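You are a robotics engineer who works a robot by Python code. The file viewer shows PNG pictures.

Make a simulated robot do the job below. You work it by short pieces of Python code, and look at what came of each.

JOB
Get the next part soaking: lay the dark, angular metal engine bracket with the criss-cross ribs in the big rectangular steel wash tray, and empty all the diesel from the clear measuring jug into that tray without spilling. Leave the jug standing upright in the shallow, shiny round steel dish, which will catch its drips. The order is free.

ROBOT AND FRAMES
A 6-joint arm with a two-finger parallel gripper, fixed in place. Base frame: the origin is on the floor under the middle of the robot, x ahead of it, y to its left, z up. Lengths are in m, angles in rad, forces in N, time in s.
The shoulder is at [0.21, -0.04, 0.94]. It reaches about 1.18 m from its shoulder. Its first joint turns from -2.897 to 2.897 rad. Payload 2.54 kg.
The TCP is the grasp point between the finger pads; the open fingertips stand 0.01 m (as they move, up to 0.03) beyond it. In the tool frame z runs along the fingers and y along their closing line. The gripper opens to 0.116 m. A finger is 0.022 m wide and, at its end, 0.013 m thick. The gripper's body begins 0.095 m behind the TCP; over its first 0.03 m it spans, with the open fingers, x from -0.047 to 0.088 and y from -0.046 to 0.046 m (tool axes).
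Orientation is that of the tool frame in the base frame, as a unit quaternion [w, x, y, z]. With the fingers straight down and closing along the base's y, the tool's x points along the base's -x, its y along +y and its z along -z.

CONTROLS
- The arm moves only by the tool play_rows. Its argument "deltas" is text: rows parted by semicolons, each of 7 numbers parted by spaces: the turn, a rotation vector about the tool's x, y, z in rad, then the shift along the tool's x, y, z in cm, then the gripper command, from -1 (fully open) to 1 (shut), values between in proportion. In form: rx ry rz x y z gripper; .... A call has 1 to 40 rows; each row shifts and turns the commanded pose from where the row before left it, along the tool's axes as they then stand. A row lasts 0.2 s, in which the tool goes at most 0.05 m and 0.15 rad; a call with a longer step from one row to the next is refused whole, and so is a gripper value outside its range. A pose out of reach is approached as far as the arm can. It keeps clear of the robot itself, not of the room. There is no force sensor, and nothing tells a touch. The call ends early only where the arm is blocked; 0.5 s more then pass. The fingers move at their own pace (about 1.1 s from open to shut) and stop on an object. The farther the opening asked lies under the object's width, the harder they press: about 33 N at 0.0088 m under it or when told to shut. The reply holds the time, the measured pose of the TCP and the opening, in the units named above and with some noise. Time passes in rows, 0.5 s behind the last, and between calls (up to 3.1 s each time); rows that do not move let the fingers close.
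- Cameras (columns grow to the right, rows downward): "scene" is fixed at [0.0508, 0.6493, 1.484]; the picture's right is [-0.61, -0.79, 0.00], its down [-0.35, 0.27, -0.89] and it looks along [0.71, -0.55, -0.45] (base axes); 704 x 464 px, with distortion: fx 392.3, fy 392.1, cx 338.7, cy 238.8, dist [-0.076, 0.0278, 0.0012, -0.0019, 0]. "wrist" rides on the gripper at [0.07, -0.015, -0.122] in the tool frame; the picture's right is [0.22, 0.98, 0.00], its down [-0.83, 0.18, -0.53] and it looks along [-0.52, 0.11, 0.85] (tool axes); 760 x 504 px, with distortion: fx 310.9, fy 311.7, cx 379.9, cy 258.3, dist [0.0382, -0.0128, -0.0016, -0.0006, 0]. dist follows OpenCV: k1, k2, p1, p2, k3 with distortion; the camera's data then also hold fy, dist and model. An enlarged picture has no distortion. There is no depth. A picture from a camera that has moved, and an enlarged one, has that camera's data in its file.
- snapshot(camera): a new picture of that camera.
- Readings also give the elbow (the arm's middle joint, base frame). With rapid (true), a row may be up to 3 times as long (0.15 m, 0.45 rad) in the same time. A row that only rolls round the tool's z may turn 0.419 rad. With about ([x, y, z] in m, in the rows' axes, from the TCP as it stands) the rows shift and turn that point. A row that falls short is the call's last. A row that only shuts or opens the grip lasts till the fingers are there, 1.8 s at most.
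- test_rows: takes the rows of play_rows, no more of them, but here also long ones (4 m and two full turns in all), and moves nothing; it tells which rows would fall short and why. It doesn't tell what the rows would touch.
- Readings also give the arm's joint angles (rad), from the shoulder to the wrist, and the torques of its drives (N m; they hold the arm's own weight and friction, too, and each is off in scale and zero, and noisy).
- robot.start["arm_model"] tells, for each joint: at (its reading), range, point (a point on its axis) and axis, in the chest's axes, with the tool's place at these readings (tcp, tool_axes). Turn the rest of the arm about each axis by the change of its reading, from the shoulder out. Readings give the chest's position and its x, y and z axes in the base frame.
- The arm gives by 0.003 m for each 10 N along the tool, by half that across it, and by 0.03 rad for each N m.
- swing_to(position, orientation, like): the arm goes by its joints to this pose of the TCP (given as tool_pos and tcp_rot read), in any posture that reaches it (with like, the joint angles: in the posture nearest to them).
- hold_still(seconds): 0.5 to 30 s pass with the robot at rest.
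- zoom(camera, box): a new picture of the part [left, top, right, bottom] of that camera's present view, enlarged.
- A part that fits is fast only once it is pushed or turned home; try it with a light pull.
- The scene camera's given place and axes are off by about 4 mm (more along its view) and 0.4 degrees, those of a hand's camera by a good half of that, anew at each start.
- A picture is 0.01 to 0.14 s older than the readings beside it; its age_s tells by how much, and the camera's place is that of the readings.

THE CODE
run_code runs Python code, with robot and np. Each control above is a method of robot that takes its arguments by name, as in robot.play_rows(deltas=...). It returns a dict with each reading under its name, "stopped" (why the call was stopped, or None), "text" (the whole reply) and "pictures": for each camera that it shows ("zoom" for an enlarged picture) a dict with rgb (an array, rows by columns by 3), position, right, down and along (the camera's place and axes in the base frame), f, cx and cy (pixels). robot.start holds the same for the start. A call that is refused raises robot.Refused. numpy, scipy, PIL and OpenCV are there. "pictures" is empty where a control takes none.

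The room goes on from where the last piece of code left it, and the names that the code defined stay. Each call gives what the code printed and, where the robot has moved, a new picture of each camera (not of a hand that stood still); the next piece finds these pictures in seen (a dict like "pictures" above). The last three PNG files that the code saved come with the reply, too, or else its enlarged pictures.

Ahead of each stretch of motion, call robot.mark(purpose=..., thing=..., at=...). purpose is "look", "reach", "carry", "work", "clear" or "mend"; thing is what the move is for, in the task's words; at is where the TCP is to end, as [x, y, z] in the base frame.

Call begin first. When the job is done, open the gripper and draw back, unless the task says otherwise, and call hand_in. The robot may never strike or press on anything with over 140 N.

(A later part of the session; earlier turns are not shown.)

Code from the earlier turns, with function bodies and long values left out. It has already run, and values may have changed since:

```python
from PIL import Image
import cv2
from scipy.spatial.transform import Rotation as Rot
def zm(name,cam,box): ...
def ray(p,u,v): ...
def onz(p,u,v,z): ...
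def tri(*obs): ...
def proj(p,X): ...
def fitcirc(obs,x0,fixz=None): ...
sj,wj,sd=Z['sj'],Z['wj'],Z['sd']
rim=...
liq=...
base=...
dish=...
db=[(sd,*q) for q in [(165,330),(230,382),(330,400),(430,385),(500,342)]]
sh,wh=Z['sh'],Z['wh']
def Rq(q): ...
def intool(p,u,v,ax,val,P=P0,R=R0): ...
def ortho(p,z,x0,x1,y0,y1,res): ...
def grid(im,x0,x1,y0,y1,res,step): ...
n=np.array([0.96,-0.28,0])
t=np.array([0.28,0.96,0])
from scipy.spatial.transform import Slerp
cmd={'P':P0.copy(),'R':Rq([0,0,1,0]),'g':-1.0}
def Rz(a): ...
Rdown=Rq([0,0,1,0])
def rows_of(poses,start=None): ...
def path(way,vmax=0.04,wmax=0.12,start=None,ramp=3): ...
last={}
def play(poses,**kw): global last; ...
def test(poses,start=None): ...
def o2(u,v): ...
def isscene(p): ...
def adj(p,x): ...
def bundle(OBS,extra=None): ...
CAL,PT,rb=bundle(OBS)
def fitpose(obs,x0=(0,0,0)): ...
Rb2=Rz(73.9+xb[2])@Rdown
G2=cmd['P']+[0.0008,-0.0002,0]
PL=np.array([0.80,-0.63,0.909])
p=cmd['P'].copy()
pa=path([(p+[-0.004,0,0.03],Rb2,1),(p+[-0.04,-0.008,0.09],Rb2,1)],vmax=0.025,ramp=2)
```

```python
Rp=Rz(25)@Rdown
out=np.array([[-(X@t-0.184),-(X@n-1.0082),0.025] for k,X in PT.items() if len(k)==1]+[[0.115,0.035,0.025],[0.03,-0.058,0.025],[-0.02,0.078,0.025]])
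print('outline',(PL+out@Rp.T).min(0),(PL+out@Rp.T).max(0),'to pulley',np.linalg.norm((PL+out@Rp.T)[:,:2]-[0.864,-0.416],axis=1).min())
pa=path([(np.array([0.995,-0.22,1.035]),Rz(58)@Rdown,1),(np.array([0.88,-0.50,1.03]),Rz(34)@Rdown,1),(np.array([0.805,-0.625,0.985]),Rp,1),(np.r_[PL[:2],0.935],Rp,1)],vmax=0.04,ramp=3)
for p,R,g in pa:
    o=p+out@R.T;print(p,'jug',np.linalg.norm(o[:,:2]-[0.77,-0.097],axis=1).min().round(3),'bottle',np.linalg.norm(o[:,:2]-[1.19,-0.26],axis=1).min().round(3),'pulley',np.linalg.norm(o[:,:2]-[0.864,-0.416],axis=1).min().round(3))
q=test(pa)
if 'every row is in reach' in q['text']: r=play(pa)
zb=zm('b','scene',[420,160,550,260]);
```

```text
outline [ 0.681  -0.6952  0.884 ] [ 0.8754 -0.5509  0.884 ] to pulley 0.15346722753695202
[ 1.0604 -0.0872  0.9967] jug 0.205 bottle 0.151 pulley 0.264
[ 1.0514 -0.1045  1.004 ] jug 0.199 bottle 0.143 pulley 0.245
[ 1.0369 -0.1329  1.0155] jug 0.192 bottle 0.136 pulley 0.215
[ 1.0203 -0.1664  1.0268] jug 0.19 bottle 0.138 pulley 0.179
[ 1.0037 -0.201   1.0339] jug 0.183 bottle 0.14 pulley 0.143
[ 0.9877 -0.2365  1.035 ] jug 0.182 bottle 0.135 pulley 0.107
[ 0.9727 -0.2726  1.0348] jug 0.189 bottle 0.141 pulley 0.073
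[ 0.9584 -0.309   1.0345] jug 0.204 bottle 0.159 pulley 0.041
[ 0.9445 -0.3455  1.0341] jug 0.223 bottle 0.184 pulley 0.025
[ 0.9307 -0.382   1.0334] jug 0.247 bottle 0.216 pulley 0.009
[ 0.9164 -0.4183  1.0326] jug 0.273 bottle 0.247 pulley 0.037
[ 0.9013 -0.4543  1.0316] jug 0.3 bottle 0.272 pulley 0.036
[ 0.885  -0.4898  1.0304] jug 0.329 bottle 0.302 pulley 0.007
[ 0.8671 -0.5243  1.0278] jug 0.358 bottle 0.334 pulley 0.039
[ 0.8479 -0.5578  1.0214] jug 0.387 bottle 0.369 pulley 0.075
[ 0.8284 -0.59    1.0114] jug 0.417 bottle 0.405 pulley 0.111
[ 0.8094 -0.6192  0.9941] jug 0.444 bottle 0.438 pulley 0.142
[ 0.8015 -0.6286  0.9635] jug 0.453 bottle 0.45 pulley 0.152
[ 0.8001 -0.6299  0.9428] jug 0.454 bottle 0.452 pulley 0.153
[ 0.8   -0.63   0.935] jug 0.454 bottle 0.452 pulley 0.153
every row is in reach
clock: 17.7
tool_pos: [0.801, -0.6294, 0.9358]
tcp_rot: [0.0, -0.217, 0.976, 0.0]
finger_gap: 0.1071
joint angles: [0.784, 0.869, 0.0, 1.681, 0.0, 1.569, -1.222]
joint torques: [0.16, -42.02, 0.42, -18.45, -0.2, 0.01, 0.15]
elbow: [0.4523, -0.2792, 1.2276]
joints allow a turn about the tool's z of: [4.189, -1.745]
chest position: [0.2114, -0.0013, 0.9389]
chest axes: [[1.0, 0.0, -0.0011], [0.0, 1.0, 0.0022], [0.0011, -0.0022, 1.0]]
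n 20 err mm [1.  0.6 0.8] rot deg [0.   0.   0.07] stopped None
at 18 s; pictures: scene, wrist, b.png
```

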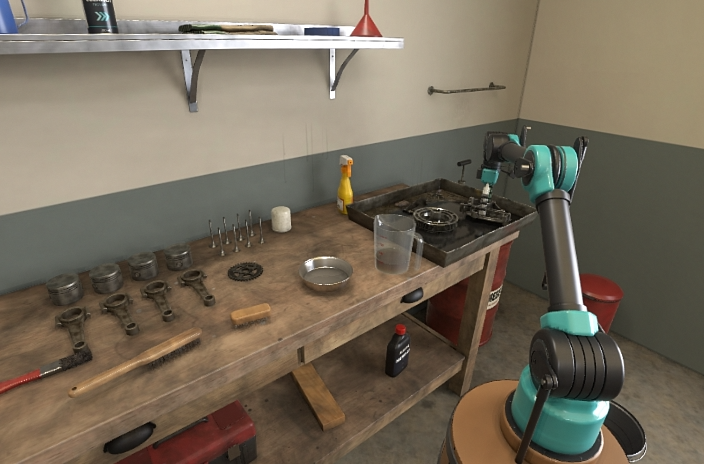

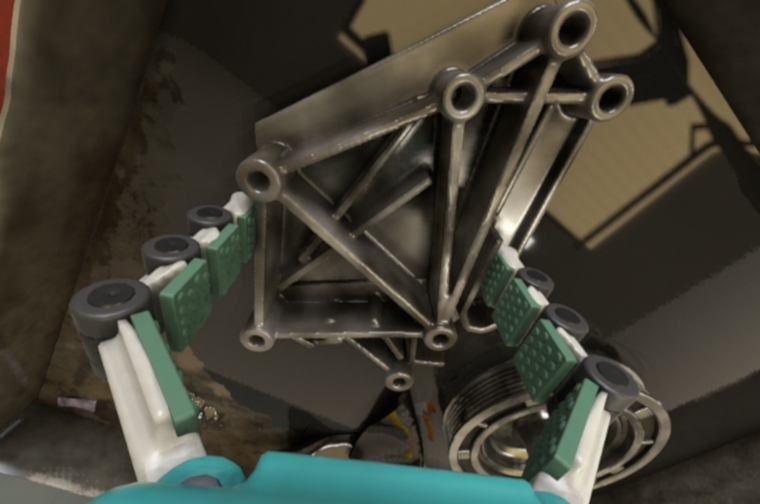

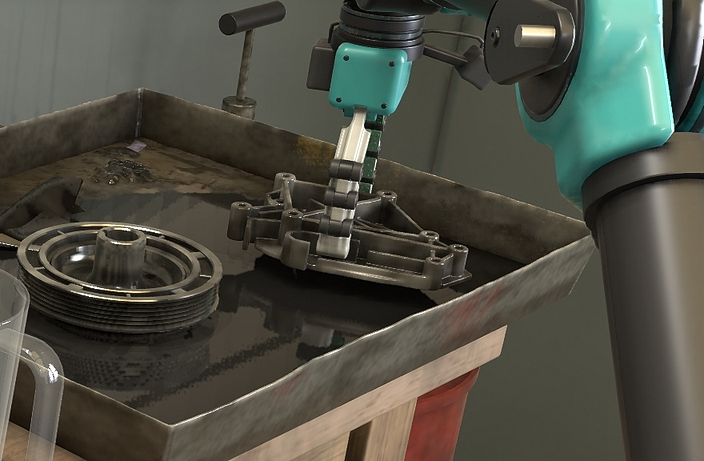

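```python
PL=np.array([0.812,-0.628,0.909])
robot.mark(purpose='carry',thing='engine bracket',at=PL.tolist())
r=play(path([(np.r_[PL[:2],0.92],Rp,1),(PL,Rp,1)],vmax=0.009,ramp=1.5))
zb=zm('b','scene',[440,170,540,245]);
```

```text
clock: 19.2
tool_pos: [0.8124, -0.6281, 0.9107]
tcp_rot: [0.0, -0.217, 0.976, 0.001]
finger_gap: 0.1071
joint angles: [0.771, 0.904, 0.0, 1.719, 0.0, 1.569, -1.21]
joint torques: [1.1, -42.27, 0.67, -18.38, -0.05, 0.14, 0.12]
elbow: [0.4604, -0.2844, 1.2162]
joints allow a turn about the tool's z of: [4.189, -1.745]
chest position: [0.2114, -0.0013, 0.9389]
chest axes: [[1.0, 0.0, -0.0011], [0.0, 1.0, 0.0022], [0.0011, -0.0022, 1.0]]
n 5 err mm [ 0.4 -0.1  1.7] rot deg [0.11 0.02 0.07] stopped None
at 19 s; pictures: scene, wrist, b.png
```

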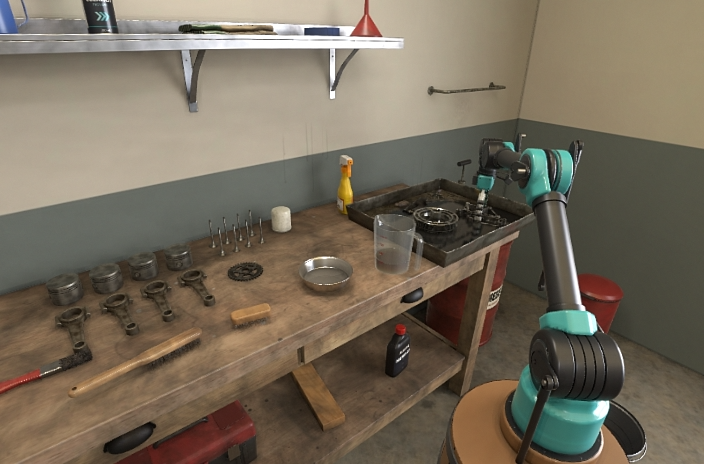

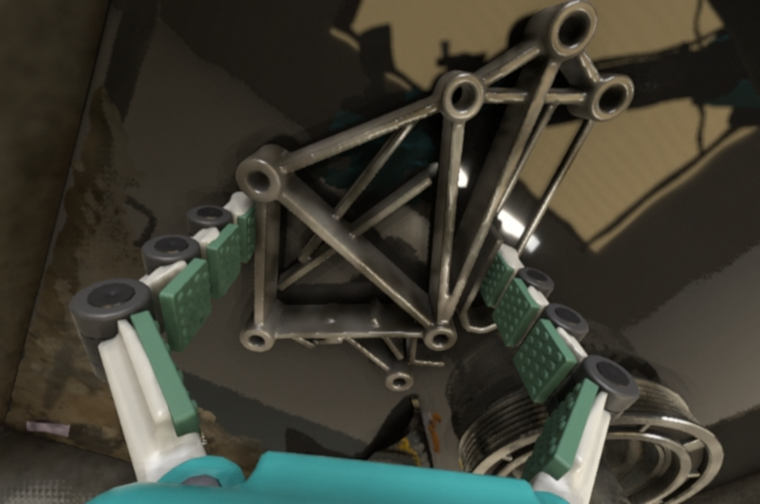

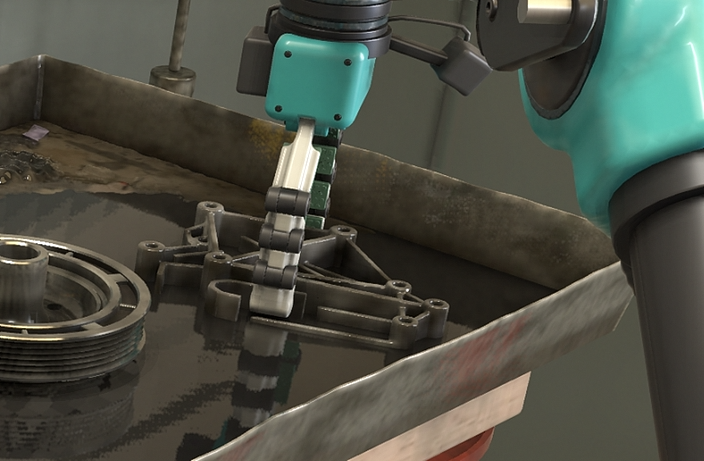

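```python
PL=np.array([0.812,-0.628,0.905])
r=play([(PL,Rp,1)])
```

```text
clock: 19.5
tool_pos: [0.8124, -0.6282, 0.9105]
tcp_rot: [0.0, -0.217, 0.976, 0.001]
finger_gap: 0.1071
joint angles: [0.773, 0.906, 0.0, 1.719, 0.0, 1.571, -1.21]
joint torques: [0.6, -38.51, 0.46, -14.71, -0.36, 0.05, 0.18]
elbow: [0.4604, -0.2844, 1.2162]
joints allow a turn about the tool's z of: [4.189, -1.745]
chest position: [0.2112, -0.001, 0.9389]
chest axes: [[1.0, 0.0, -0.0008], [0.0, 1.0, 0.0018], [0.0008, -0.0018, 1.0]]
n 1 err mm [ 0.4 -0.2  5.5] rot deg [0.11 0.02 0.07] stopped None
at 20 s; pictures: scene, wrist
```

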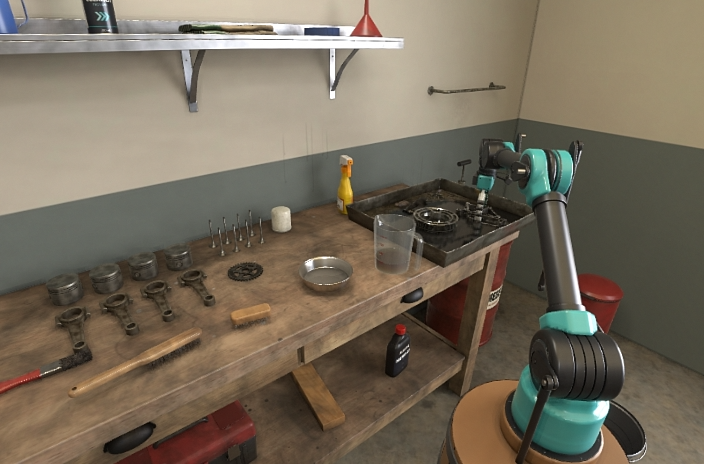

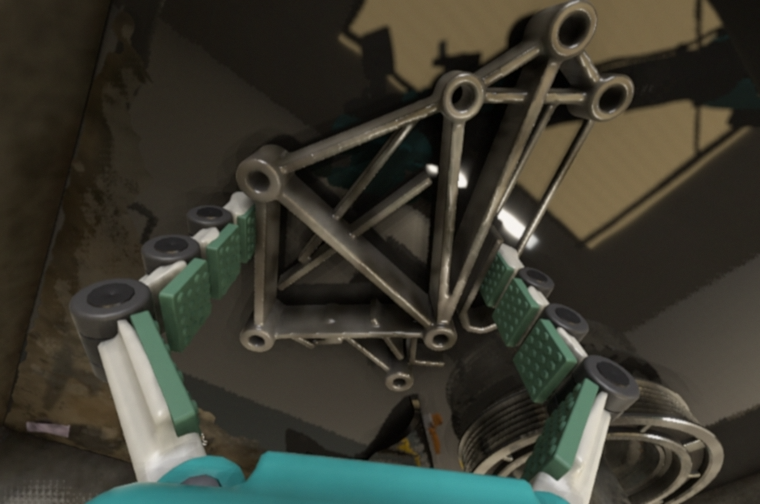

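```python
A=lambda L:[(adj(p,CAL),u,v) for p,u,v in L]
print('rim',fitcirc(A(rim),[.77,-.1,.06,1.03]));print('liq',fitcirc(A(liq),[.77,-.1,.05,.92]));print('base',fitcirc(A(base),[.77,-.1,.05,.88]))
print('spout',tri(*A([(sj,196,64),(wj,345,472)])))
print('hbot',tri(*A([(sh,340,458),(wh,338,45)])),'root',tri(*A([(sh,268,122),(wh,408,472)])))
def linex(o1,o2):
    (a,d),(b,e)=[ray(adj(p,CAL),u,v) for p,u,v in (o1,o2)]
    s_=np.linalg.solve(np.c_[d[:2],-e[:2]],(b-a)[:2]);return a+s_[0]*d,b+s_[1]*e
print(linex((sh,371,230),(wh,447,298)),linex((sh,345,420),(wh,350,78)))
print('dish rim',fitcirc(A(dish),[.8,.08,.07,.92]),fitcirc(A(db),[.8,.08,.07,.88],.881))
def Rside(h,phi):
    h,phi=np.radians([h,phi]);z=np.array([np.cos(phi)*np.cos(h),np.cos(phi)*np.sin(h),-np.sin(phi)]);x=np.array([np.sin(phi)*np.cos(h),np.sin(phi)*np.sin(h),np.cos(phi)])
    return np.stack([x,np.cross(z,x),z],1)
def gap(w): return 1-2*w/0.116
Rj=Rside(-87,15);H=np.array([0.666,-0.102,0.965]);GJ=H-Rj[:,2]*0.005;PRE=GJ-Rj[:,2]*0.085
sl=Slerp([0,1],Rot.from_matrix([Rp,Rj]))
way=[(np.array([0.812,-0.628,0.96]),Rp,-1),(np.array([0.75,-0.42,1.075]),sl(0.3).as_matrix(),-0.4),(np.array([0.665,-0.09,1.095]),sl(0.8).as_matrix(),gap(0.028)),(PRE+[0,0.01,0.04],sl(0.97).as_matrix(),gap(0.028)),(PRE,Rj,gap(0.028))]
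pa=path(way,vmax=0.045,wmax=0.13)
for p,R,g in pa:print(p,p+R[:,2]*0.03,round(g,2))
test(pa)
def tilt(lip,head,th,lipT,R0_):
    ax=np.array([-np.sin(np.radians(head)),np.cos(np.radians(head)),0])
    R=Rot.from_rotvec(ax*np.radians(th)).as_matrix()@Rz(head-3)@R0_
    return (np.array(lip)-R@lipT,R,1)
lipT=Rj.T@(np.array([0.83,-0.094,1.027])-GJ)
seq=[(PRE,Rj,0),(GJ,Rj,0),(GJ+[0,0,0.1],Rj,1)]+[tilt([0.94,-0.33,z],8,th,lipT,Rj) for th,z in[(10,1.12),(40,1.06),(60,1.01),(80,0.985),(100,0.98),(115,0.98)]]
test(seq)
test(seq[:3]+[(np.array([0.73,0.085,1.05]),Rz(7)@Rj,1),(np.array([0.73,0.085,0.965]),Rz(7)@Rj,1),(np.array([0.71,0.18,1.0]),Rz(7)@Rj,1)]);
```

```text
rim (array([ 0.759 , -0.0982,  0.0589,  1.0268]), np.float64(0.00119955010218728))
liq (array([ 0.7603, -0.0981,  0.0496,  0.918 ]), np.float64(0.0025127196452176606))
base (array([ 0.7601, -0.0965,  0.0512,  0.8844]), np.float64(0.0010902846042119413))
spout (array([ 0.8296, -0.0929,  1.0269]), [0.0, 0.0])
hbot (array([ 0.6658, -0.1024,  0.9128]), [0.0008, 0.0008]) root (array([ 0.7057, -0.0998,  1.0145]), [0.0011, 0.0011])
(array([ 0.664 , -0.1025,  0.993 ]), array([ 0.664 , -0.1025,  0.9971])) (array([ 0.666 , -0.1023,  0.927 ]), array([ 0.666 , -0.1023,  0.9237]))
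dish rim (array([0.8095, 0.1105, 0.0747, 0.923 ]), np.float64(0.0016955325159739992)) (array([0.8259, 0.0989, 0.0663, 0.88  ]), np.float64(3.490585724581774e-05))
[ 0.812  -0.628   0.9139] [ 0.812  -0.628   0.8839] 0.71
[ 0.812  -0.628   0.9378] [ 0.812  -0.628   0.9078] -0.09
[ 0.811  -0.6247  0.9756] [ 0.8104 -0.6257  0.9456] -0.94
[ 0.8023 -0.5964  1.0085] [ 0.8005 -0.5997  0.9788] -0.82
[ 0.7911 -0.5597  1.0314] [ 0.7885 -0.5648  1.0019] -0.72
[ 0.7793 -0.5203  1.0488] [ 0.776  -0.5271  1.0198] -0.63
[ 0.7671 -0.4795  1.0624] [ 0.7633 -0.488   1.0339] -0.54
[ 0.755  -0.4376  1.0723] [ 0.7506 -0.4479  1.0445] -0.45
[ 0.7428 -0.395   1.0779] [ 0.7379 -0.4076  1.0511] -0.33
[ 0.7298 -0.3525  1.0821] [ 0.7246 -0.3674  1.0566] -0.21
[ 0.7164 -0.3099  1.0857] [ 0.7112 -0.327   1.0616] -0.09
[ 0.7033 -0.2673  1.0887] [ 0.6981 -0.2864  1.0662] 0.02
[ 0.6908 -0.2244  1.0912] [ 0.686  -0.2455  1.0704] 0.13
[ 0.6797 -0.1812  1.0932] [ 0.6754 -0.204   1.0742] 0.25
[ 0.6707 -0.1374  1.0945] [ 0.6671 -0.1619  1.0775] 0.37
[ 0.6652 -0.0931  1.095 ] [ 0.6626 -0.1192  1.0804] 0.51
[ 0.6631 -0.0512  1.0822] [ 0.6617 -0.0785  1.0698] 0.52
[ 0.6618 -0.0168  1.054 ] [ 0.6616 -0.0449  1.0436] 0.52
[ 0.6615 -0.0057  1.0195] [ 0.6624 -0.0345  1.011 ] 0.52
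[ 0.6615 -0.0116  0.9965] [ 0.6628 -0.0405  0.9885] 0.52
[ 0.6615 -0.0152  0.9883] [ 0.663  -0.0441  0.9805] 0.52
would fall short: row 18 (row 18: joint 5 at its end (1 is at the shoulder); short by 0.033 m and 0.07 rad; no clear posture reaches the last pose from here; it does with the tool turned by [0.0, -0.07, 0.244] rad about the base axes)
would fall short: row 1, 8, 9 (row 1: joint 5 at its end (1 is at the shoulder); short by 0.015 m and 0.035 rad; another posture of the arm reaches the last pose)
would fall short: row 1, 6 (row 1: joint 5 at its end (1 is at the shoulder); short by 0.015 m and 0.035 rad; no clear posture reaches the last pose from here; it does with the tool turned by [0.017, -0.07, 0.244] rad about the base axes)
at 20 s; pictures: scene, wrist
```

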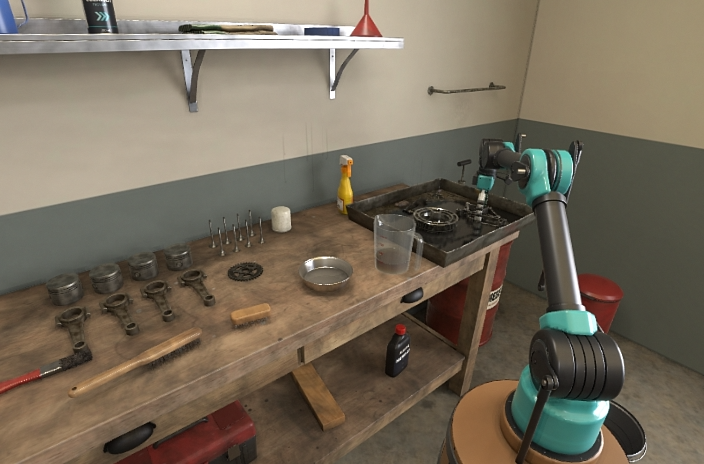

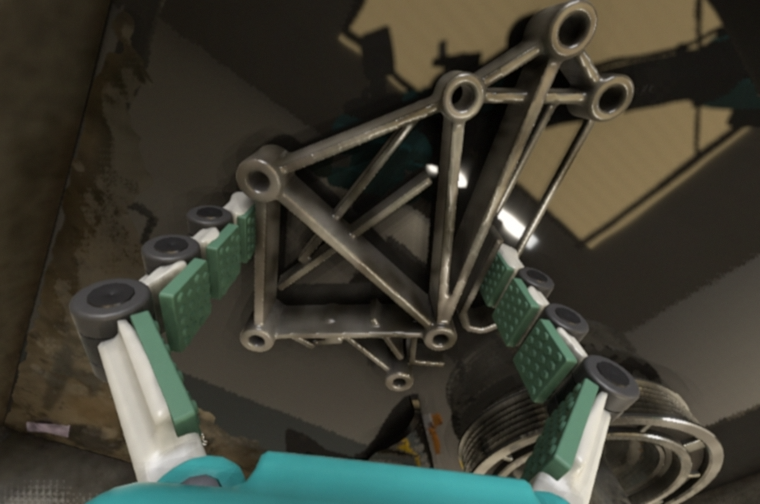

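```python
Rc=Rot.from_rotvec([0,-np.pi/2,0]).as_matrix()@Rdown
def ik(P,R,prev=None):
    W=np.array(P)-R[:,2]*0.245;dx,dy=W[0]-0.2101,W[1]+0.0398;h=np.arctan2(dy,dx)
    r=np.hypot(dx,dy)-0.1;z=W[2]-0.9405;L1,L2=0.4453,0.3947;d=np.hypot(r,z)
    a=np.arctan2(r,z);q2=a-np.arccos(np.clip((L1**2+d*d-L2**2)/(2*L1*d),-1,1));q4=a+np.arccos(np.clip((L2**2+d*d-L1**2)/(2*L2*d),-1,1))
    e=Rot.from_matrix(Rz(-np.degrees(h))@R@Rc.T).as_euler('XYX')
    return np.array([-h,q2,q4,*e]),W,d
print(ik(last['tool_pos'],Rq(last['tcp_rot']))[0],last['joint angles'])
for phi in(10,15,20,25,30):
    Rj=Rside(-87,phi);GJ=H-Rj[:,2]*0.005;lipT=Rj.T@(np.array([0.83,-0.094,1.027])-GJ)
    print('phi',phi,'grasp',ik(GJ,Rj)[0],'pre',ik(GJ-Rj[:,2]*0.06,Rj)[0][4])
    for th,z in[(60,1.01),(90,0.985),(112,0.98)]:
        p,R,_=tilt([0.94,-0.33,z],8,th,lipT,Rj);print('   ',th,*ik(p,R))
```

```text
[ 0.774   0.9115  1.7177  0.0011  1.5725 -1.2116] [0.773, 0.906, 0.0, 1.719, 0.0, 1.571, -1.21]
phi 10 grasp [-0.393   0.4134  2.6082 -1.3859  1.9061 -1.5093] pre 2.0151680898859814
    60 [ 0.0991  0.385   2.1327 -1.4835  1.484  -2.6322] [ 0.8084 -0.0993  1.1429] 0.540583323425025
    90 [ 0.0713  0.5305  2.0313 -1.5708  1.5344  3.1416] [ 0.8872 -0.0882  1.1492] 0.6153426926517812
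    112 [ 0.0536  0.6678  1.9632 -1.6359  1.5397  2.7649] [ 0.9495 -0.0794  1.1392] 0.6705728311277653
phi 15 grasp [-0.3837  0.3614  2.5487 -1.2947  1.8904 -1.482 ] pre 1.99595985283627
    60 [ 0.0994  0.4097  2.0887 -1.441   1.5598 -2.6343] [ 0.8273 -0.1014  1.1535] 0.5622250590388846
    90 [ 0.0716  0.5749  2.0021 -1.5708  1.6214 -3.1416] [ 0.909  -0.0899  1.1492] 0.6359022744258089
    112 [ 0.0547  0.7192  1.945  -1.668   1.6198  2.7647] [ 0.9697 -0.0814  1.1312] 0.6877152417788805
phi 20 grasp [-0.3707  0.3117  2.49   -1.2048  1.8693 -1.4586] pre 1.9699492436125903
    60 [ 0.1027  0.4363  2.0448 -1.3986  1.6329 -2.6337] [ 0.8461 -0.1054  1.1639] 0.5838074233648506
    90 [ 0.0744  0.6203  1.9707 -1.5708  1.7058 -3.1416] [ 0.9305 -0.0935  1.1492] 0.6564540300207553
    112 [ 0.0581  0.7716  1.9233 -1.7003  1.6974  2.7623] [ 0.9897 -0.0852  1.1234] 0.7050774083382465
phi 25 grasp [-0.3539  0.2646  2.4328 -1.1165  1.8433 -1.4401] pre 1.9379578590089803
    60 [ 0.1087  0.4647  2.0009 -1.356   1.7032 -2.6307] [ 0.8645 -0.1112  1.174 ] 0.605178339995295
    90 [ 0.0796  0.6666  1.9369 -1.5708  1.7879 -3.1416] [ 0.9516 -0.099   1.1492] 0.676847094258805
    112 [ 0.0638  0.8251  1.8977 -1.7331  1.7729  2.7577] [ 1.0094 -0.0908  1.1159] 0.7225135589412176
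phi 30 grasp [-0.3335  0.2206  2.3776 -1.0297  1.8134 -1.4274] pre 1.9009760283589066
    60 [ 0.117   0.4947  1.9571 -1.3128  1.7711 -2.6255] [ 0.8825 -0.1188  1.1837] 0.626200133426232
    90 [ 0.087   0.7138  1.9008 -1.5708  1.8678 -3.1416] [ 0.9722 -0.1062  1.1492] 0.6969430374585655
    112 [ 0.0714  0.8798  1.8682 -1.7667  1.8462  2.7511] [ 1.0285 -0.0983  1.1086] 0.7398864984922386
at 20 s; pictures: none, as the robot has not moved
```

```python
FL=Rot.from_rotvec([0,0,np.pi]).as_matrix()
HD=3.3
Rj=Rot.from_rotvec(np.radians(-1.7)*np.array([-np.sin(np.radians(HD)),np.cos(np.radians(HD)),0])).as_matrix()@Rside(HD-90,25)@FL
H=np.array([0.665,-0.1024,0.963]);GJ=H-Rj[:,2]*0.006;PRE=GJ-Rj[:,2]*0.07
def box(x,y,z,k=4): return np.array([[a,b,c] for a in np.linspace(*x,k) for b in np.linspace(*y,k) for c in np.linspace(*z,k)])
def hand(w): return np.vstack([box((-.013,.013),(w/2,w/2+.019),(-.09,.03),5),box((-.013,.013),(-w/2-.019,-w/2),(-.09,.03),5),box((-.047,.047),(-.046,.046),(-.25,-.095)),box((.05,.108),(-.04,.01),(-.165,-.105))])
def clear(p,R,g):
    X=p+hand(0.116*(1-g)/2)@R.T
    rad=np.linalg.norm(X[:,:2]-[0.7595,-0.0975],axis=1)-(0.051+0.008*np.clip((X[:,2]-0.88)/0.147,0,1))
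    dj=np.hypot(np.maximum(rad,0),np.maximum(X[:,2]-1.027,0)).min()
    dh=np.linalg.norm(np.maximum(np.abs(X-[0.682,-0.102,0.965])-[0.022,0.012,0.056],0),axis=1).min()
    return 'jug %.3f handle %.3f minz %.3f'%(dj,dh,X[:,2].min())
st=(np.array([0.812,-0.628,0.9095]),Rp,-1)
sl=Slerp([0,1],Rot.from_matrix([Rp,Rj]));g28=gap(0.028)
way=[(np.array([0.812,-0.628,0.955]),Rp,-1),(np.array([0.755,-0.44,1.065]),sl(0.33).as_matrix(),-0.4),(np.array([0.66,-0.12,1.085]),sl(0.8).as_matrix(),g28),(PRE+[-0.004,0.002,0.035],sl(0.97).as_matrix(),g28),(PRE,Rj,g28)]
pa=path(way,vmax=0.045,wmax=0.14,start=st)
for p,R,g in pa:print(p,round(g,2),ik(p,R)[0].round(2),clear(p,R,g))
full=[st,st]+pa;test(full)
lipT=Rj.T@(np.array([0.8296,-0.093,1.027])-GJ)
seq=[(GJ,Rj,0),(GJ+[0,0,0.1],Rj,1)]+[tilt([0.94,-0.33,z],10,th,lipT,Rj) for th,z in[(10,1.12),(40,1.06),(60,1.01),(80,0.985),(100,0.98),(115,0.98)]]
test([st,pa[8],pa[14],pa[-1]]+seq+seq[::-1][1:-1]+[(np.array([0.733,0.08,1.05]),Rz(10)@Rj,1),(np.array([0.733,0.08,0.965]),Rz(10)@Rj,1),(np.array([0.715,0.15,1.0]),Rz(10)@Rj,1)])
for p,R,g in seq:print(p,ik(p,R)[0].round(2),clear(p,R,g))
import os;print(os.listdir('.'))
```

```text
[ 0.812  -0.628   0.9182] -1.0 [ 0.77  0.91  1.7   0.    1.57 -1.21] jug 0.398 handle 0.447 minz 0.888
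[ 0.812  -0.628   0.9415] -1.0 [ 0.77  0.9   1.65  0.    1.57 -1.21] jug 0.397 handle 0.447 minz 0.912
[ 0.8108 -0.6241  0.9719] -0.94 [ 0.77  0.84  1.62  0.01  1.53 -1.15] jug 0.393 handle 0.443 minz 0.939
[ 0.8037 -0.6008  1.0003] -0.82 [ 0.76  0.72  1.65  0.02  1.44 -1.03] jug 0.370 handle 0.420 minz 0.962
[ 0.793  -0.5657  1.0236] -0.72 [ 0.74  0.58  1.7   0.02  1.37 -0.91] jug 0.336 handle 0.387 minz 0.982
[ 0.7814 -0.5275  1.0413] -0.62 [ 0.71  0.45  1.73  0.    1.3  -0.78] jug 0.302 handle 0.349 minz 0.997
[ 0.7694 -0.4878  1.0548] -0.53 [ 0.67  0.34  1.76 -0.03  1.23 -0.64] jug 0.265 handle 0.310 minz 1.009
[ 0.7571 -0.4471  1.064 ] -0.42 [ 0.61  0.23  1.79 -0.08  1.16 -0.48] jug 0.228 handle 0.271 minz 1.017
[ 0.7444 -0.4069  1.0689] -0.3 [ 0.55  0.12  1.82 -0.16  1.1  -0.28] jug 0.192 handle 0.232 minz 1.022
[ 0.7301 -0.3659  1.073 ] -0.18 [ 0.47  0.03  1.84 -0.26  1.06 -0.05] jug 0.157 handle 0.188 minz 1.027
[ 0.7154 -0.325   1.0764] -0.07 [ 0.37 -0.06  1.86 -0.39  1.05  0.19] jug 0.125 handle 0.147 minz 1.031
[ 0.7008 -0.2839  1.0793] 0.04 [ 0.26 -0.13  1.87 -0.53  1.08  0.44] jug 0.097 handle 0.112 minz 1.036
[ 0.6871 -0.2426  1.0816] 0.15 [ 0.13 -0.17  1.88 -0.66  1.15  0.69] jug 0.072 handle 0.089 minz 1.040
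[ 0.6747 -0.2008  1.0834] 0.27 [-0.01 -0.19  1.91 -0.79  1.26  0.94] jug 0.051 handle 0.072 minz 1.044
[ 0.6651 -0.1592  1.0846] 0.39 [-0.15 -0.18  1.94 -0.89  1.4   1.17] jug 0.034 handle 0.051 minz 1.049
[ 0.66   -0.1207  1.085 ] 0.51 [-0.28 -0.13  1.98 -0.96  1.55  1.36] jug 0.028 handle 0.033 minz 1.052
[ 0.658  -0.0803  1.0757] 0.52 [-0.39 -0.04  2.05 -1.02  1.7   1.52] jug 0.020 handle 0.024 minz 1.038
[ 0.6565 -0.044   1.0531] 0.52 [-0.47  0.07  2.15 -1.05  1.84  1.66] jug 0.018 handle 0.028 minz 1.008
[ 0.6562 -0.0317  1.0268] 0.52 [-0.49  0.16  2.24 -1.08  1.92  1.75] jug 0.018 handle 0.028 minz 0.976
[ 0.6589 -0.0326  1.0037] 0.52 [-0.49  0.22  2.31 -1.1   1.94  1.78] jug 0.016 handle 0.026 minz 0.950
[ 0.6601 -0.0337  0.9951] 0.52 [-0.48  0.24  2.34 -1.1   1.94  1.79] jug 0.015 handle 0.024 minz 0.940
every row is in reach
every row is in reach
[ 0.6646 -0.097   0.9655] [-0.36  0.26  2.44 -1.12  1.83  1.73] jug 0.000 handle 0.000 minz 0.911
[ 0.6646 -0.097   1.0655] [-0.36  0.08  2.15 -1.12  1.83  1.73] jug 0.023 handle 0.021 minz 1.011
[ 0.7687 -0.3555  1.0881] [ 0.18  0.21  2.06 -1.12  1.31  1.29] jug 0.033 handle 0.068 minz 1.034
[ 0.7758 -0.3542  1.119 ] [ 0.14  0.31  2.   -1.23  1.53  0.84] jug 0.065 handle 0.090 minz 1.071
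[ 0.8055 -0.349   1.1221] [ 0.12  0.44  2.   -1.34  1.65  0.53] jug 0.072 handle 0.103 minz 1.082
[ 0.8514 -0.3409  1.1368] [ 0.09  0.58  1.97 -1.48  1.73  0.2 ] jug 0.091 handle 0.140 minz 1.092
[ 0.9078 -0.3309  1.1531] [ 0.07  0.72  1.93 -1.63  1.76 -0.14] jug 0.119 handle 0.192 minz 1.087
[ 0.953  -0.323   1.1555] [ 0.06  0.82  1.9  -1.74  1.74 -0.4 ] jug 0.141 handle 0.232 minz 1.056
['o3.png', 'wb.png', 'now.json', 'wh.png', '.link', 'sd.png', '.new', 'a.png', '.mark', 'c.png', '.shown', 'o1.png', 'wt.png', 'fl.png', 'd.png', 'wj.png', 'sj.png', 'sh.png', 'fr.png', 'printed.txt', 'o2.png', 'pics', 'sg.png', 'sg2.png', 'sb.png', 'b.png']
at 20 s; pictures: scene, wrist
```

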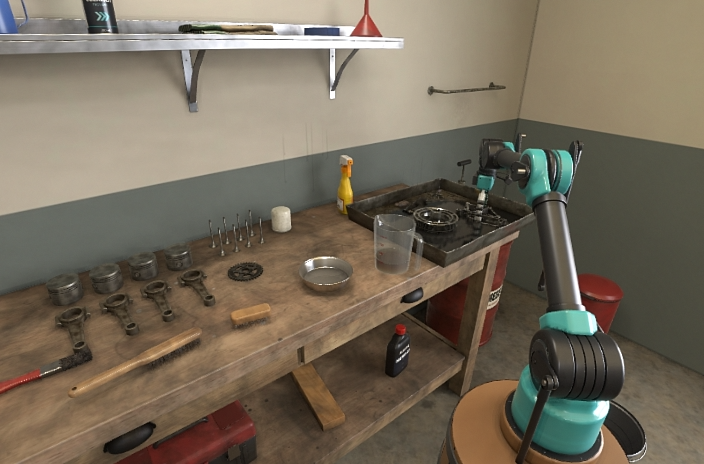

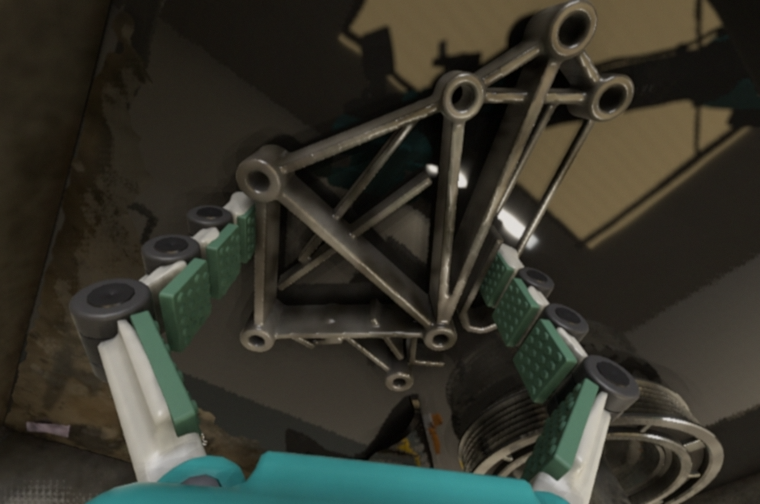

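```python
robot.mark(purpose='clear',thing='engine bracket',at=[0.812,-0.628,0.955])
r=play([st,st])
assert r['finger_gap']>0.113
way=[(np.array([0.812,-0.628,0.955]),Rp,-1),(np.array([0.75,-0.44,1.065]),sl(0.33).as_matrix(),-0.4),(np.array([0.645,-0.12,1.092]),sl(0.8).as_matrix(),g28),(PRE+[-0.012,0.004,0.038],sl(0.97).as_matrix(),g28),(PRE,Rj,g28)]
pa=path(way,vmax=0.043,wmax=0.135)
q=test(pa)
robot.mark(purpose='reach',thing='measuring jug',at=GJ.tolist())
if 'every row is in reach' in q['text']: r=play(pa)
zb=zm('b','scene',[340,180,480,290]);zc=zm('c','scene',[420,170,540,250]);
```

```text
clock: 20.1
tool_pos: [0.8113, -0.6295, 0.9097]
tcp_rot: [-0.001, -0.217, 0.976, 0.001]
finger_gap: 0.116
joint angles: [0.773, 0.902, 0.0, 1.717, -0.002, 1.571, -1.21]
joint torques: [0.58, -40.23, 0.31, -16.94, -0.03, 0.09, 0.09]
elbow: [0.4627, -0.2865, 1.2168]
joints allow a turn about the tool's z of: [4.189, -1.745]
chest position: [0.2113, -0.0012, 0.9389]
chest axes: [[1.0, 0.0, -0.0009], [0.0, 1.0, 0.002], [0.0009, -0.002, 1.0]]
n 2 err mm [-0.7 -1.5  0.2] rot deg [0.09 0.14 0.07] stopped None
every row is in reach
clock: 25.7
tool_pos: [0.6616, -0.0337, 0.9963]
tcp_rot: [0.401, 0.584, 0.607, -0.36]
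finger_gap: 0.0278
joint angles: [-0.483, 0.241, 0.0, 2.335, -1.105, 1.943, 1.785]
joint torques: [0.54, -19.69, 0.21, -12.51, -1.61, 0.28, 0.14]
elbow: [0.3021, 0.0066, 1.3726]
joints allow a turn about the tool's z of: [1.222, -4.712]
chest position: [0.2109, 0.0001, 0.9398]
chest axes: [[1.0, 0.0, -0.0008], [0.0, 1.0, -0.0002], [0.0008, 0.0002, 1.0]]
n 22 err mm [ 1.5 -0.   1.2] rot deg [-0.2  -0.11  0.05] stopped None
at 26 s; pictures: scene, wrist, b.png, c.png
```

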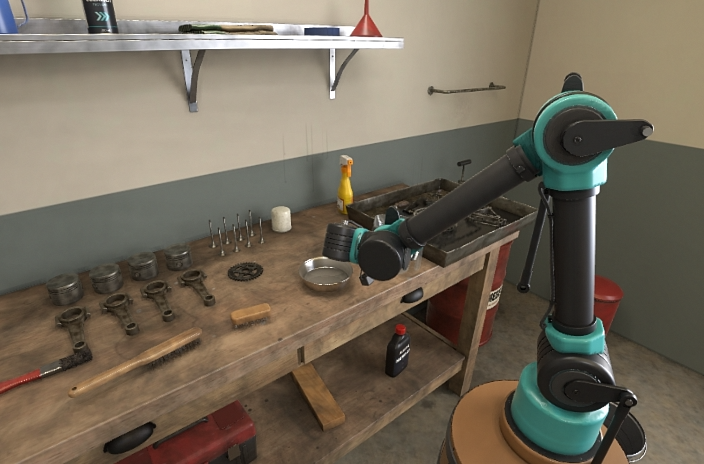

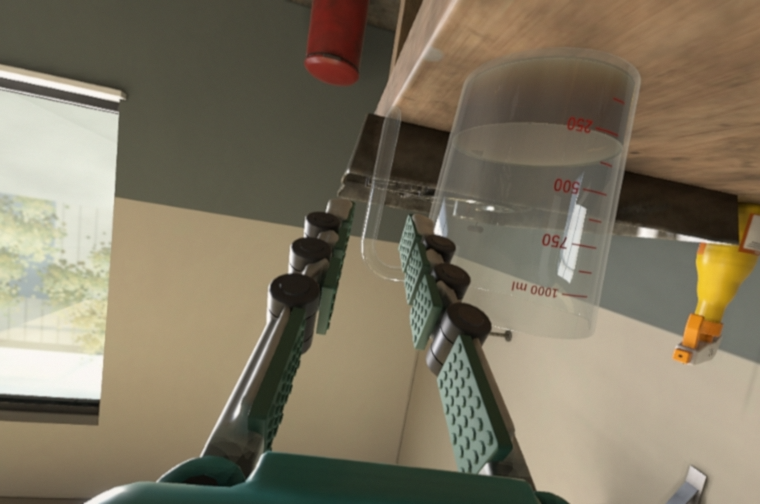

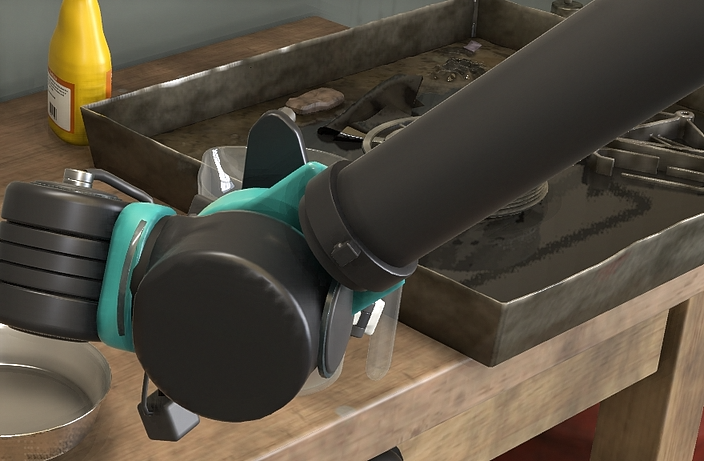

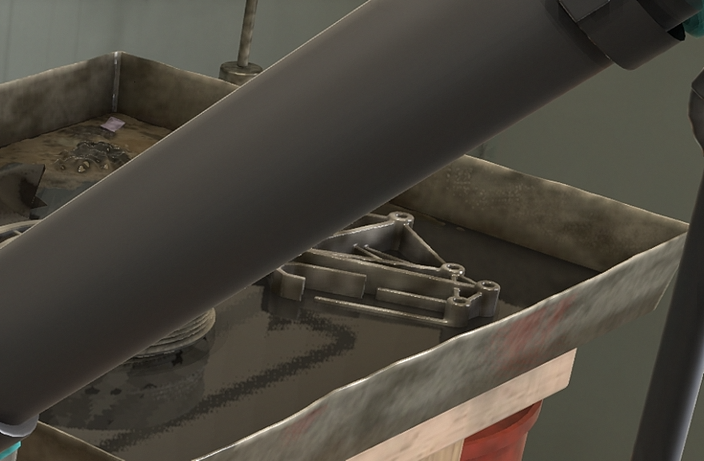

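```python
W5=seen['wrist'];Pm=np.array(last['tool_pos']);Rm=Rq(last['tcp_rot'])
za=zm('h5','wrist',[300,95,490,300]);ca=adj(za,CAL)
im=za['rgb'].copy()
hd=np.array([np.cos(np.radians(HD)),np.sin(np.radians(HD)),0]);lt=np.array([-hd[1],hd[0],0])
for z in (0.915,0.94,0.963,0.985):
    c=np.array([0.665-(z-0.963)*0.03,-0.1024,z])
    q=[c+a*hd+b*lt for a,b in[(-.004,-.011),(.004,-.011),(.004,.011),(-.004,.011)]]
    cv2.polylines(im,[np.round(proj(ca,q)).astype(np.int32)],True,(255,0,0),1)
Image.fromarray(cv2.resize(im,None,fx=2,fy=2,interpolation=cv2.INTER_CUBIC)[:,300:1250]).save('o1.png')
im=W5['rgb'].copy();cw=adj(W5,CAL);an=np.linspace(0,2*np.pi,60)
for (x,y,r_,z) in[(0.759,-0.0982,0.0589,1.0268),(0.7601,-0.0972,0.051,0.882),(0.76,-0.098,0.05,0.918)]:
    for u,v in proj(cw,np.c_[x+r_*np.cos(an),y+r_*np.sin(an),np.full(60,z)]):cv2.circle(im,(int(round(u)),int(round(v))),1,(255,255,0),-1)
Image.fromarray(cv2.resize(im[20:380,280:700],None,fx=2.5,fy=2.5,interpolation=cv2.INTER_CUBIC)).save('o2.png')
```

```text
at 26 s; pictures: h5.png, o1.png, o2.png
```

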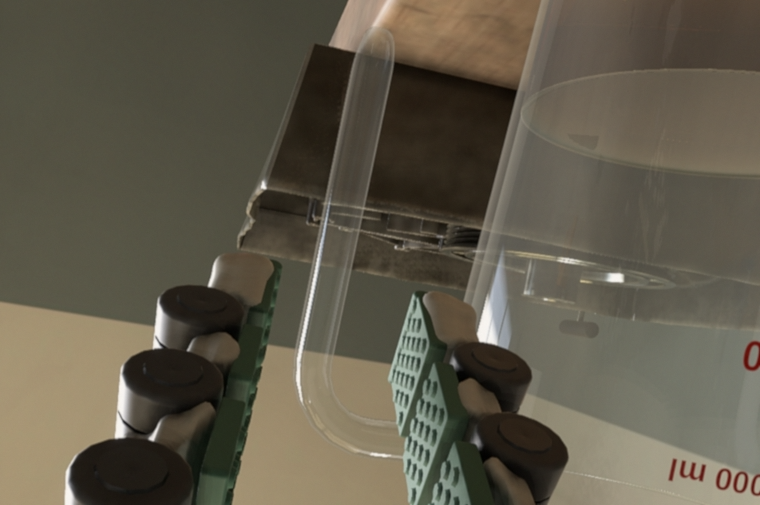

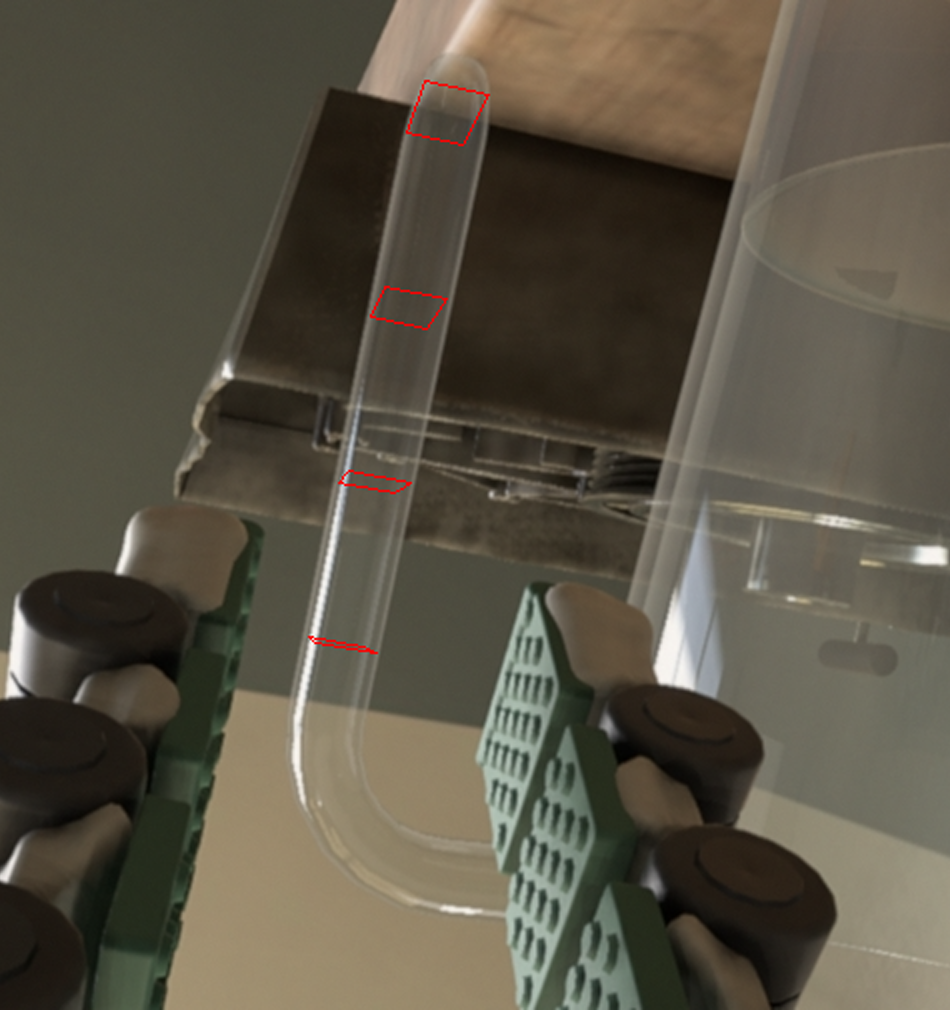

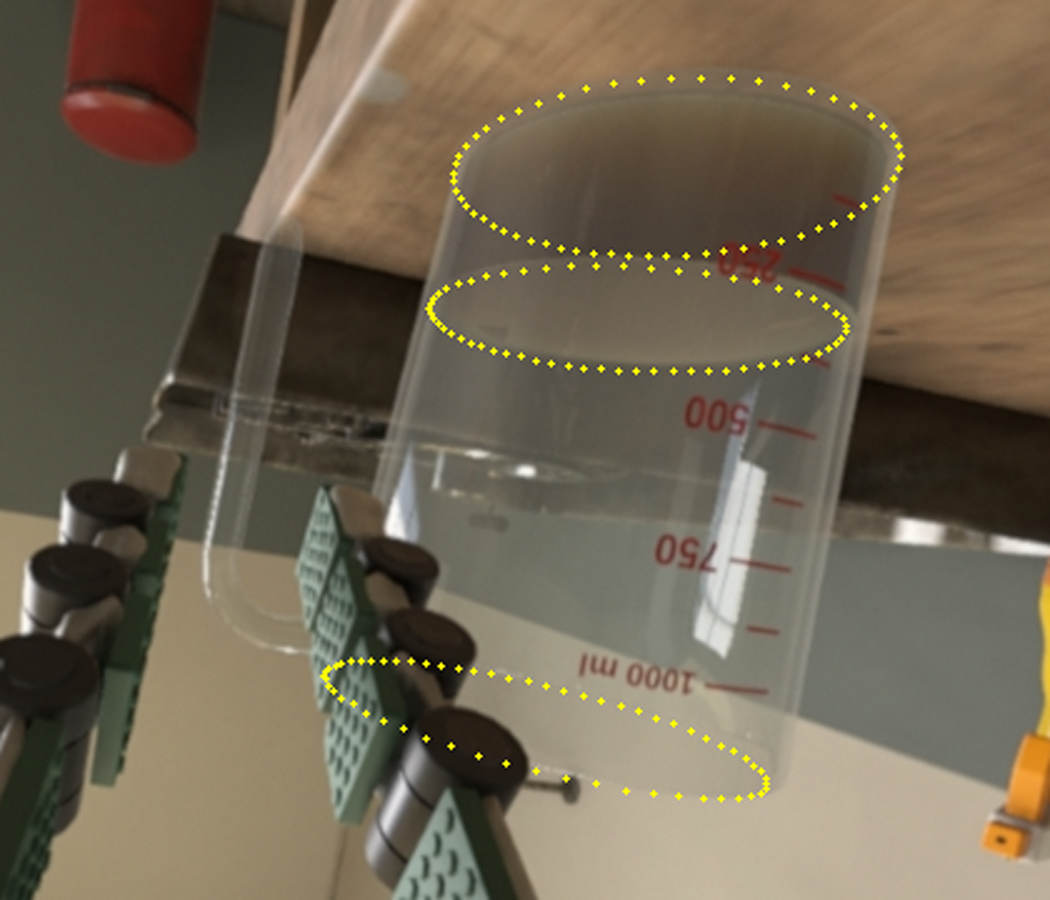

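```python
tp=[intool(ca,415,292,0,0.0125,Pm,Rm),intool(ca,283,263,0,0.0125,Pm,Rm)];print(tp)
print('handle in tool',Rm.T@(H-Pm))
robot.mark(purpose='reach',thing='measuring jug',at=GJ.tolist())
GJ2=GJ+[-0.0007,0,0]
r=play(path([(GJ2,Rj,g28)],vmax=0.02,ramp=2))
za=zm('a','wrist',[280,60,560,380]);zb=zm('b','scene',[360,200,460,290]);
```

```text
[array([0.0125, 0.0132, 0.0267]), array([ 0.0125, -0.0147,  0.0274])]
handle in tool [ 0.0014 -0.0017  0.0764]
clock: 27.4
tool_pos: [0.6623, -0.0969, 0.9661]
tcp_rot: [0.401, 0.584, 0.607, -0.36]
finger_gap: 0.0278
joint angles: [-0.36, 0.253, 0.0, 2.438, -1.124, 1.831, 1.728]
joint torques: [-0.1, -19.47, 0.7, -11.73, -1.57, 0.2, 0.17]
elbow: [0.3151, -0.0031, 1.3725]
joints allow a turn about the tool's z of: [1.222, -4.712]
chest position: [0.2109, 0.0, 0.9398]
chest axes: [[1.0, 0.0, -0.0008], [0.0, 1.0, -0.0001], [0.0008, 0.0001, 1.0]]
n 6 err mm [-1.6  0.1  0.6] rot deg [-0.2  -0.11  0.05] stopped None
at 27 s; pictures: scene, wrist, a.png, b.png
```

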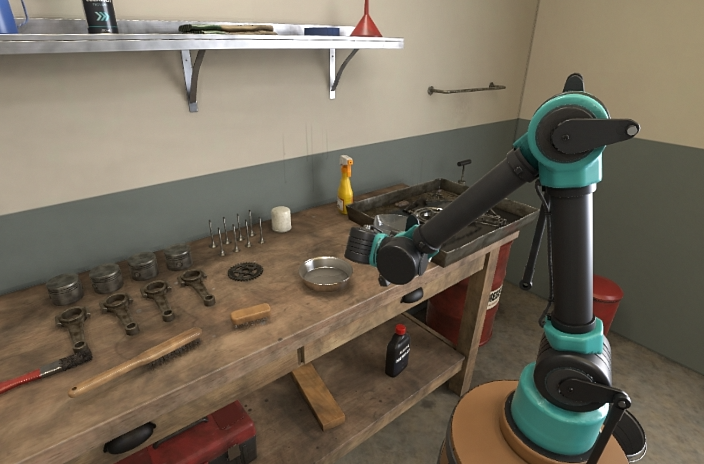

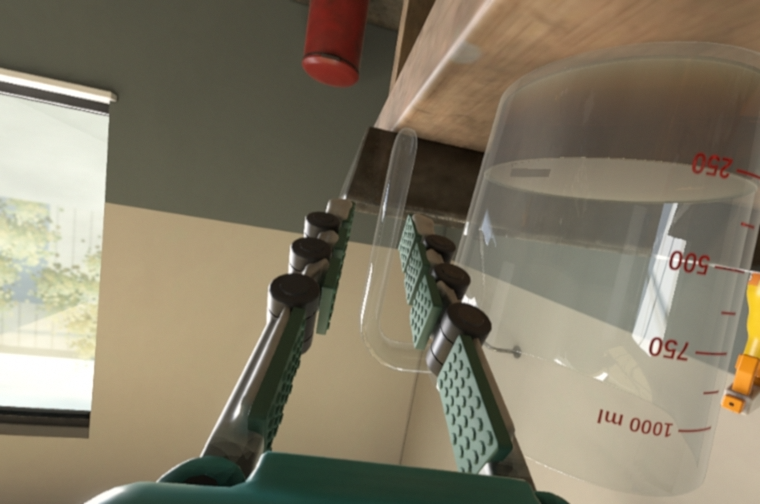

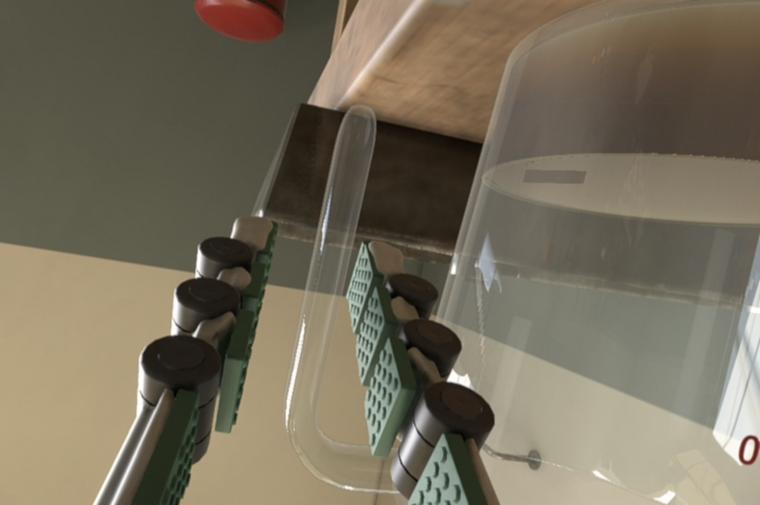

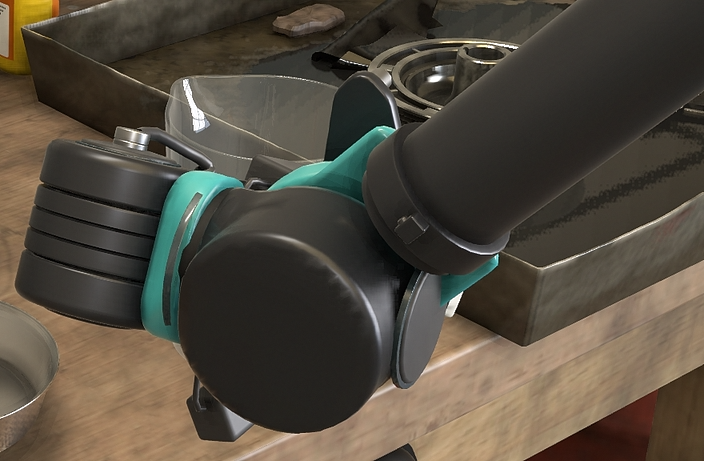

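```python
Pm=np.array(last['tool_pos']);Rm=Rq(last['tcp_rot']);ca=adj(za,CAL)
c=intool(ca,325,290,2,0.006,Pm,Rm);f=(intool(ca,365,243,0,0.0125,Pm,Rm)+intool(ca,277,224,0,0.0125,Pm,Rm))/2
print(c,f,proj(ca,H))
dy=float(np.clip(c[1]-f[1],-0.003,0.003));print(dy)
p=cmd['P']+Rj[:,1]*dy
r=play([(p,Rj,g28),(p,Rj,1)] if abs(dy)>0.001 else [(cmd['P'],Rj,1)])
za=zm('a','wrist',[280,60,560,380]);
```

```text
[0.002  0.0038 0.006 ] [0.0125 0.0004 0.022 ] [[318.7745 292.6456]]
0.003
clock: 28.6
tool_pos: [0.6655, -0.098, 0.9658]
tcp_rot: [0.401, 0.584, 0.607, -0.36]
finger_gap: 0.0092
joint angles: [-0.358, 0.258, 0.0, 2.438, -1.124, 1.829, 1.728]
joint torques: [0.62, -19.15, 0.58, -11.97, -1.75, 0.08, 0.13]
elbow: [0.3165, -0.0007, 1.366]
joints allow a turn about the tool's z of: [1.222, -4.712]
chest position: [0.2109, 0.0, 0.9398]
chest axes: [[1.0, 0.0, -0.0008], [0.0, 1.0, -0.0001], [0.0008, 0.0001, 1.0]]
n 2 err mm [-1.4 -1.2  0.2] rot deg [-0.2  -0.11  0.05] stopped None
at 29 s; pictures: scene, wrist, a.png
```

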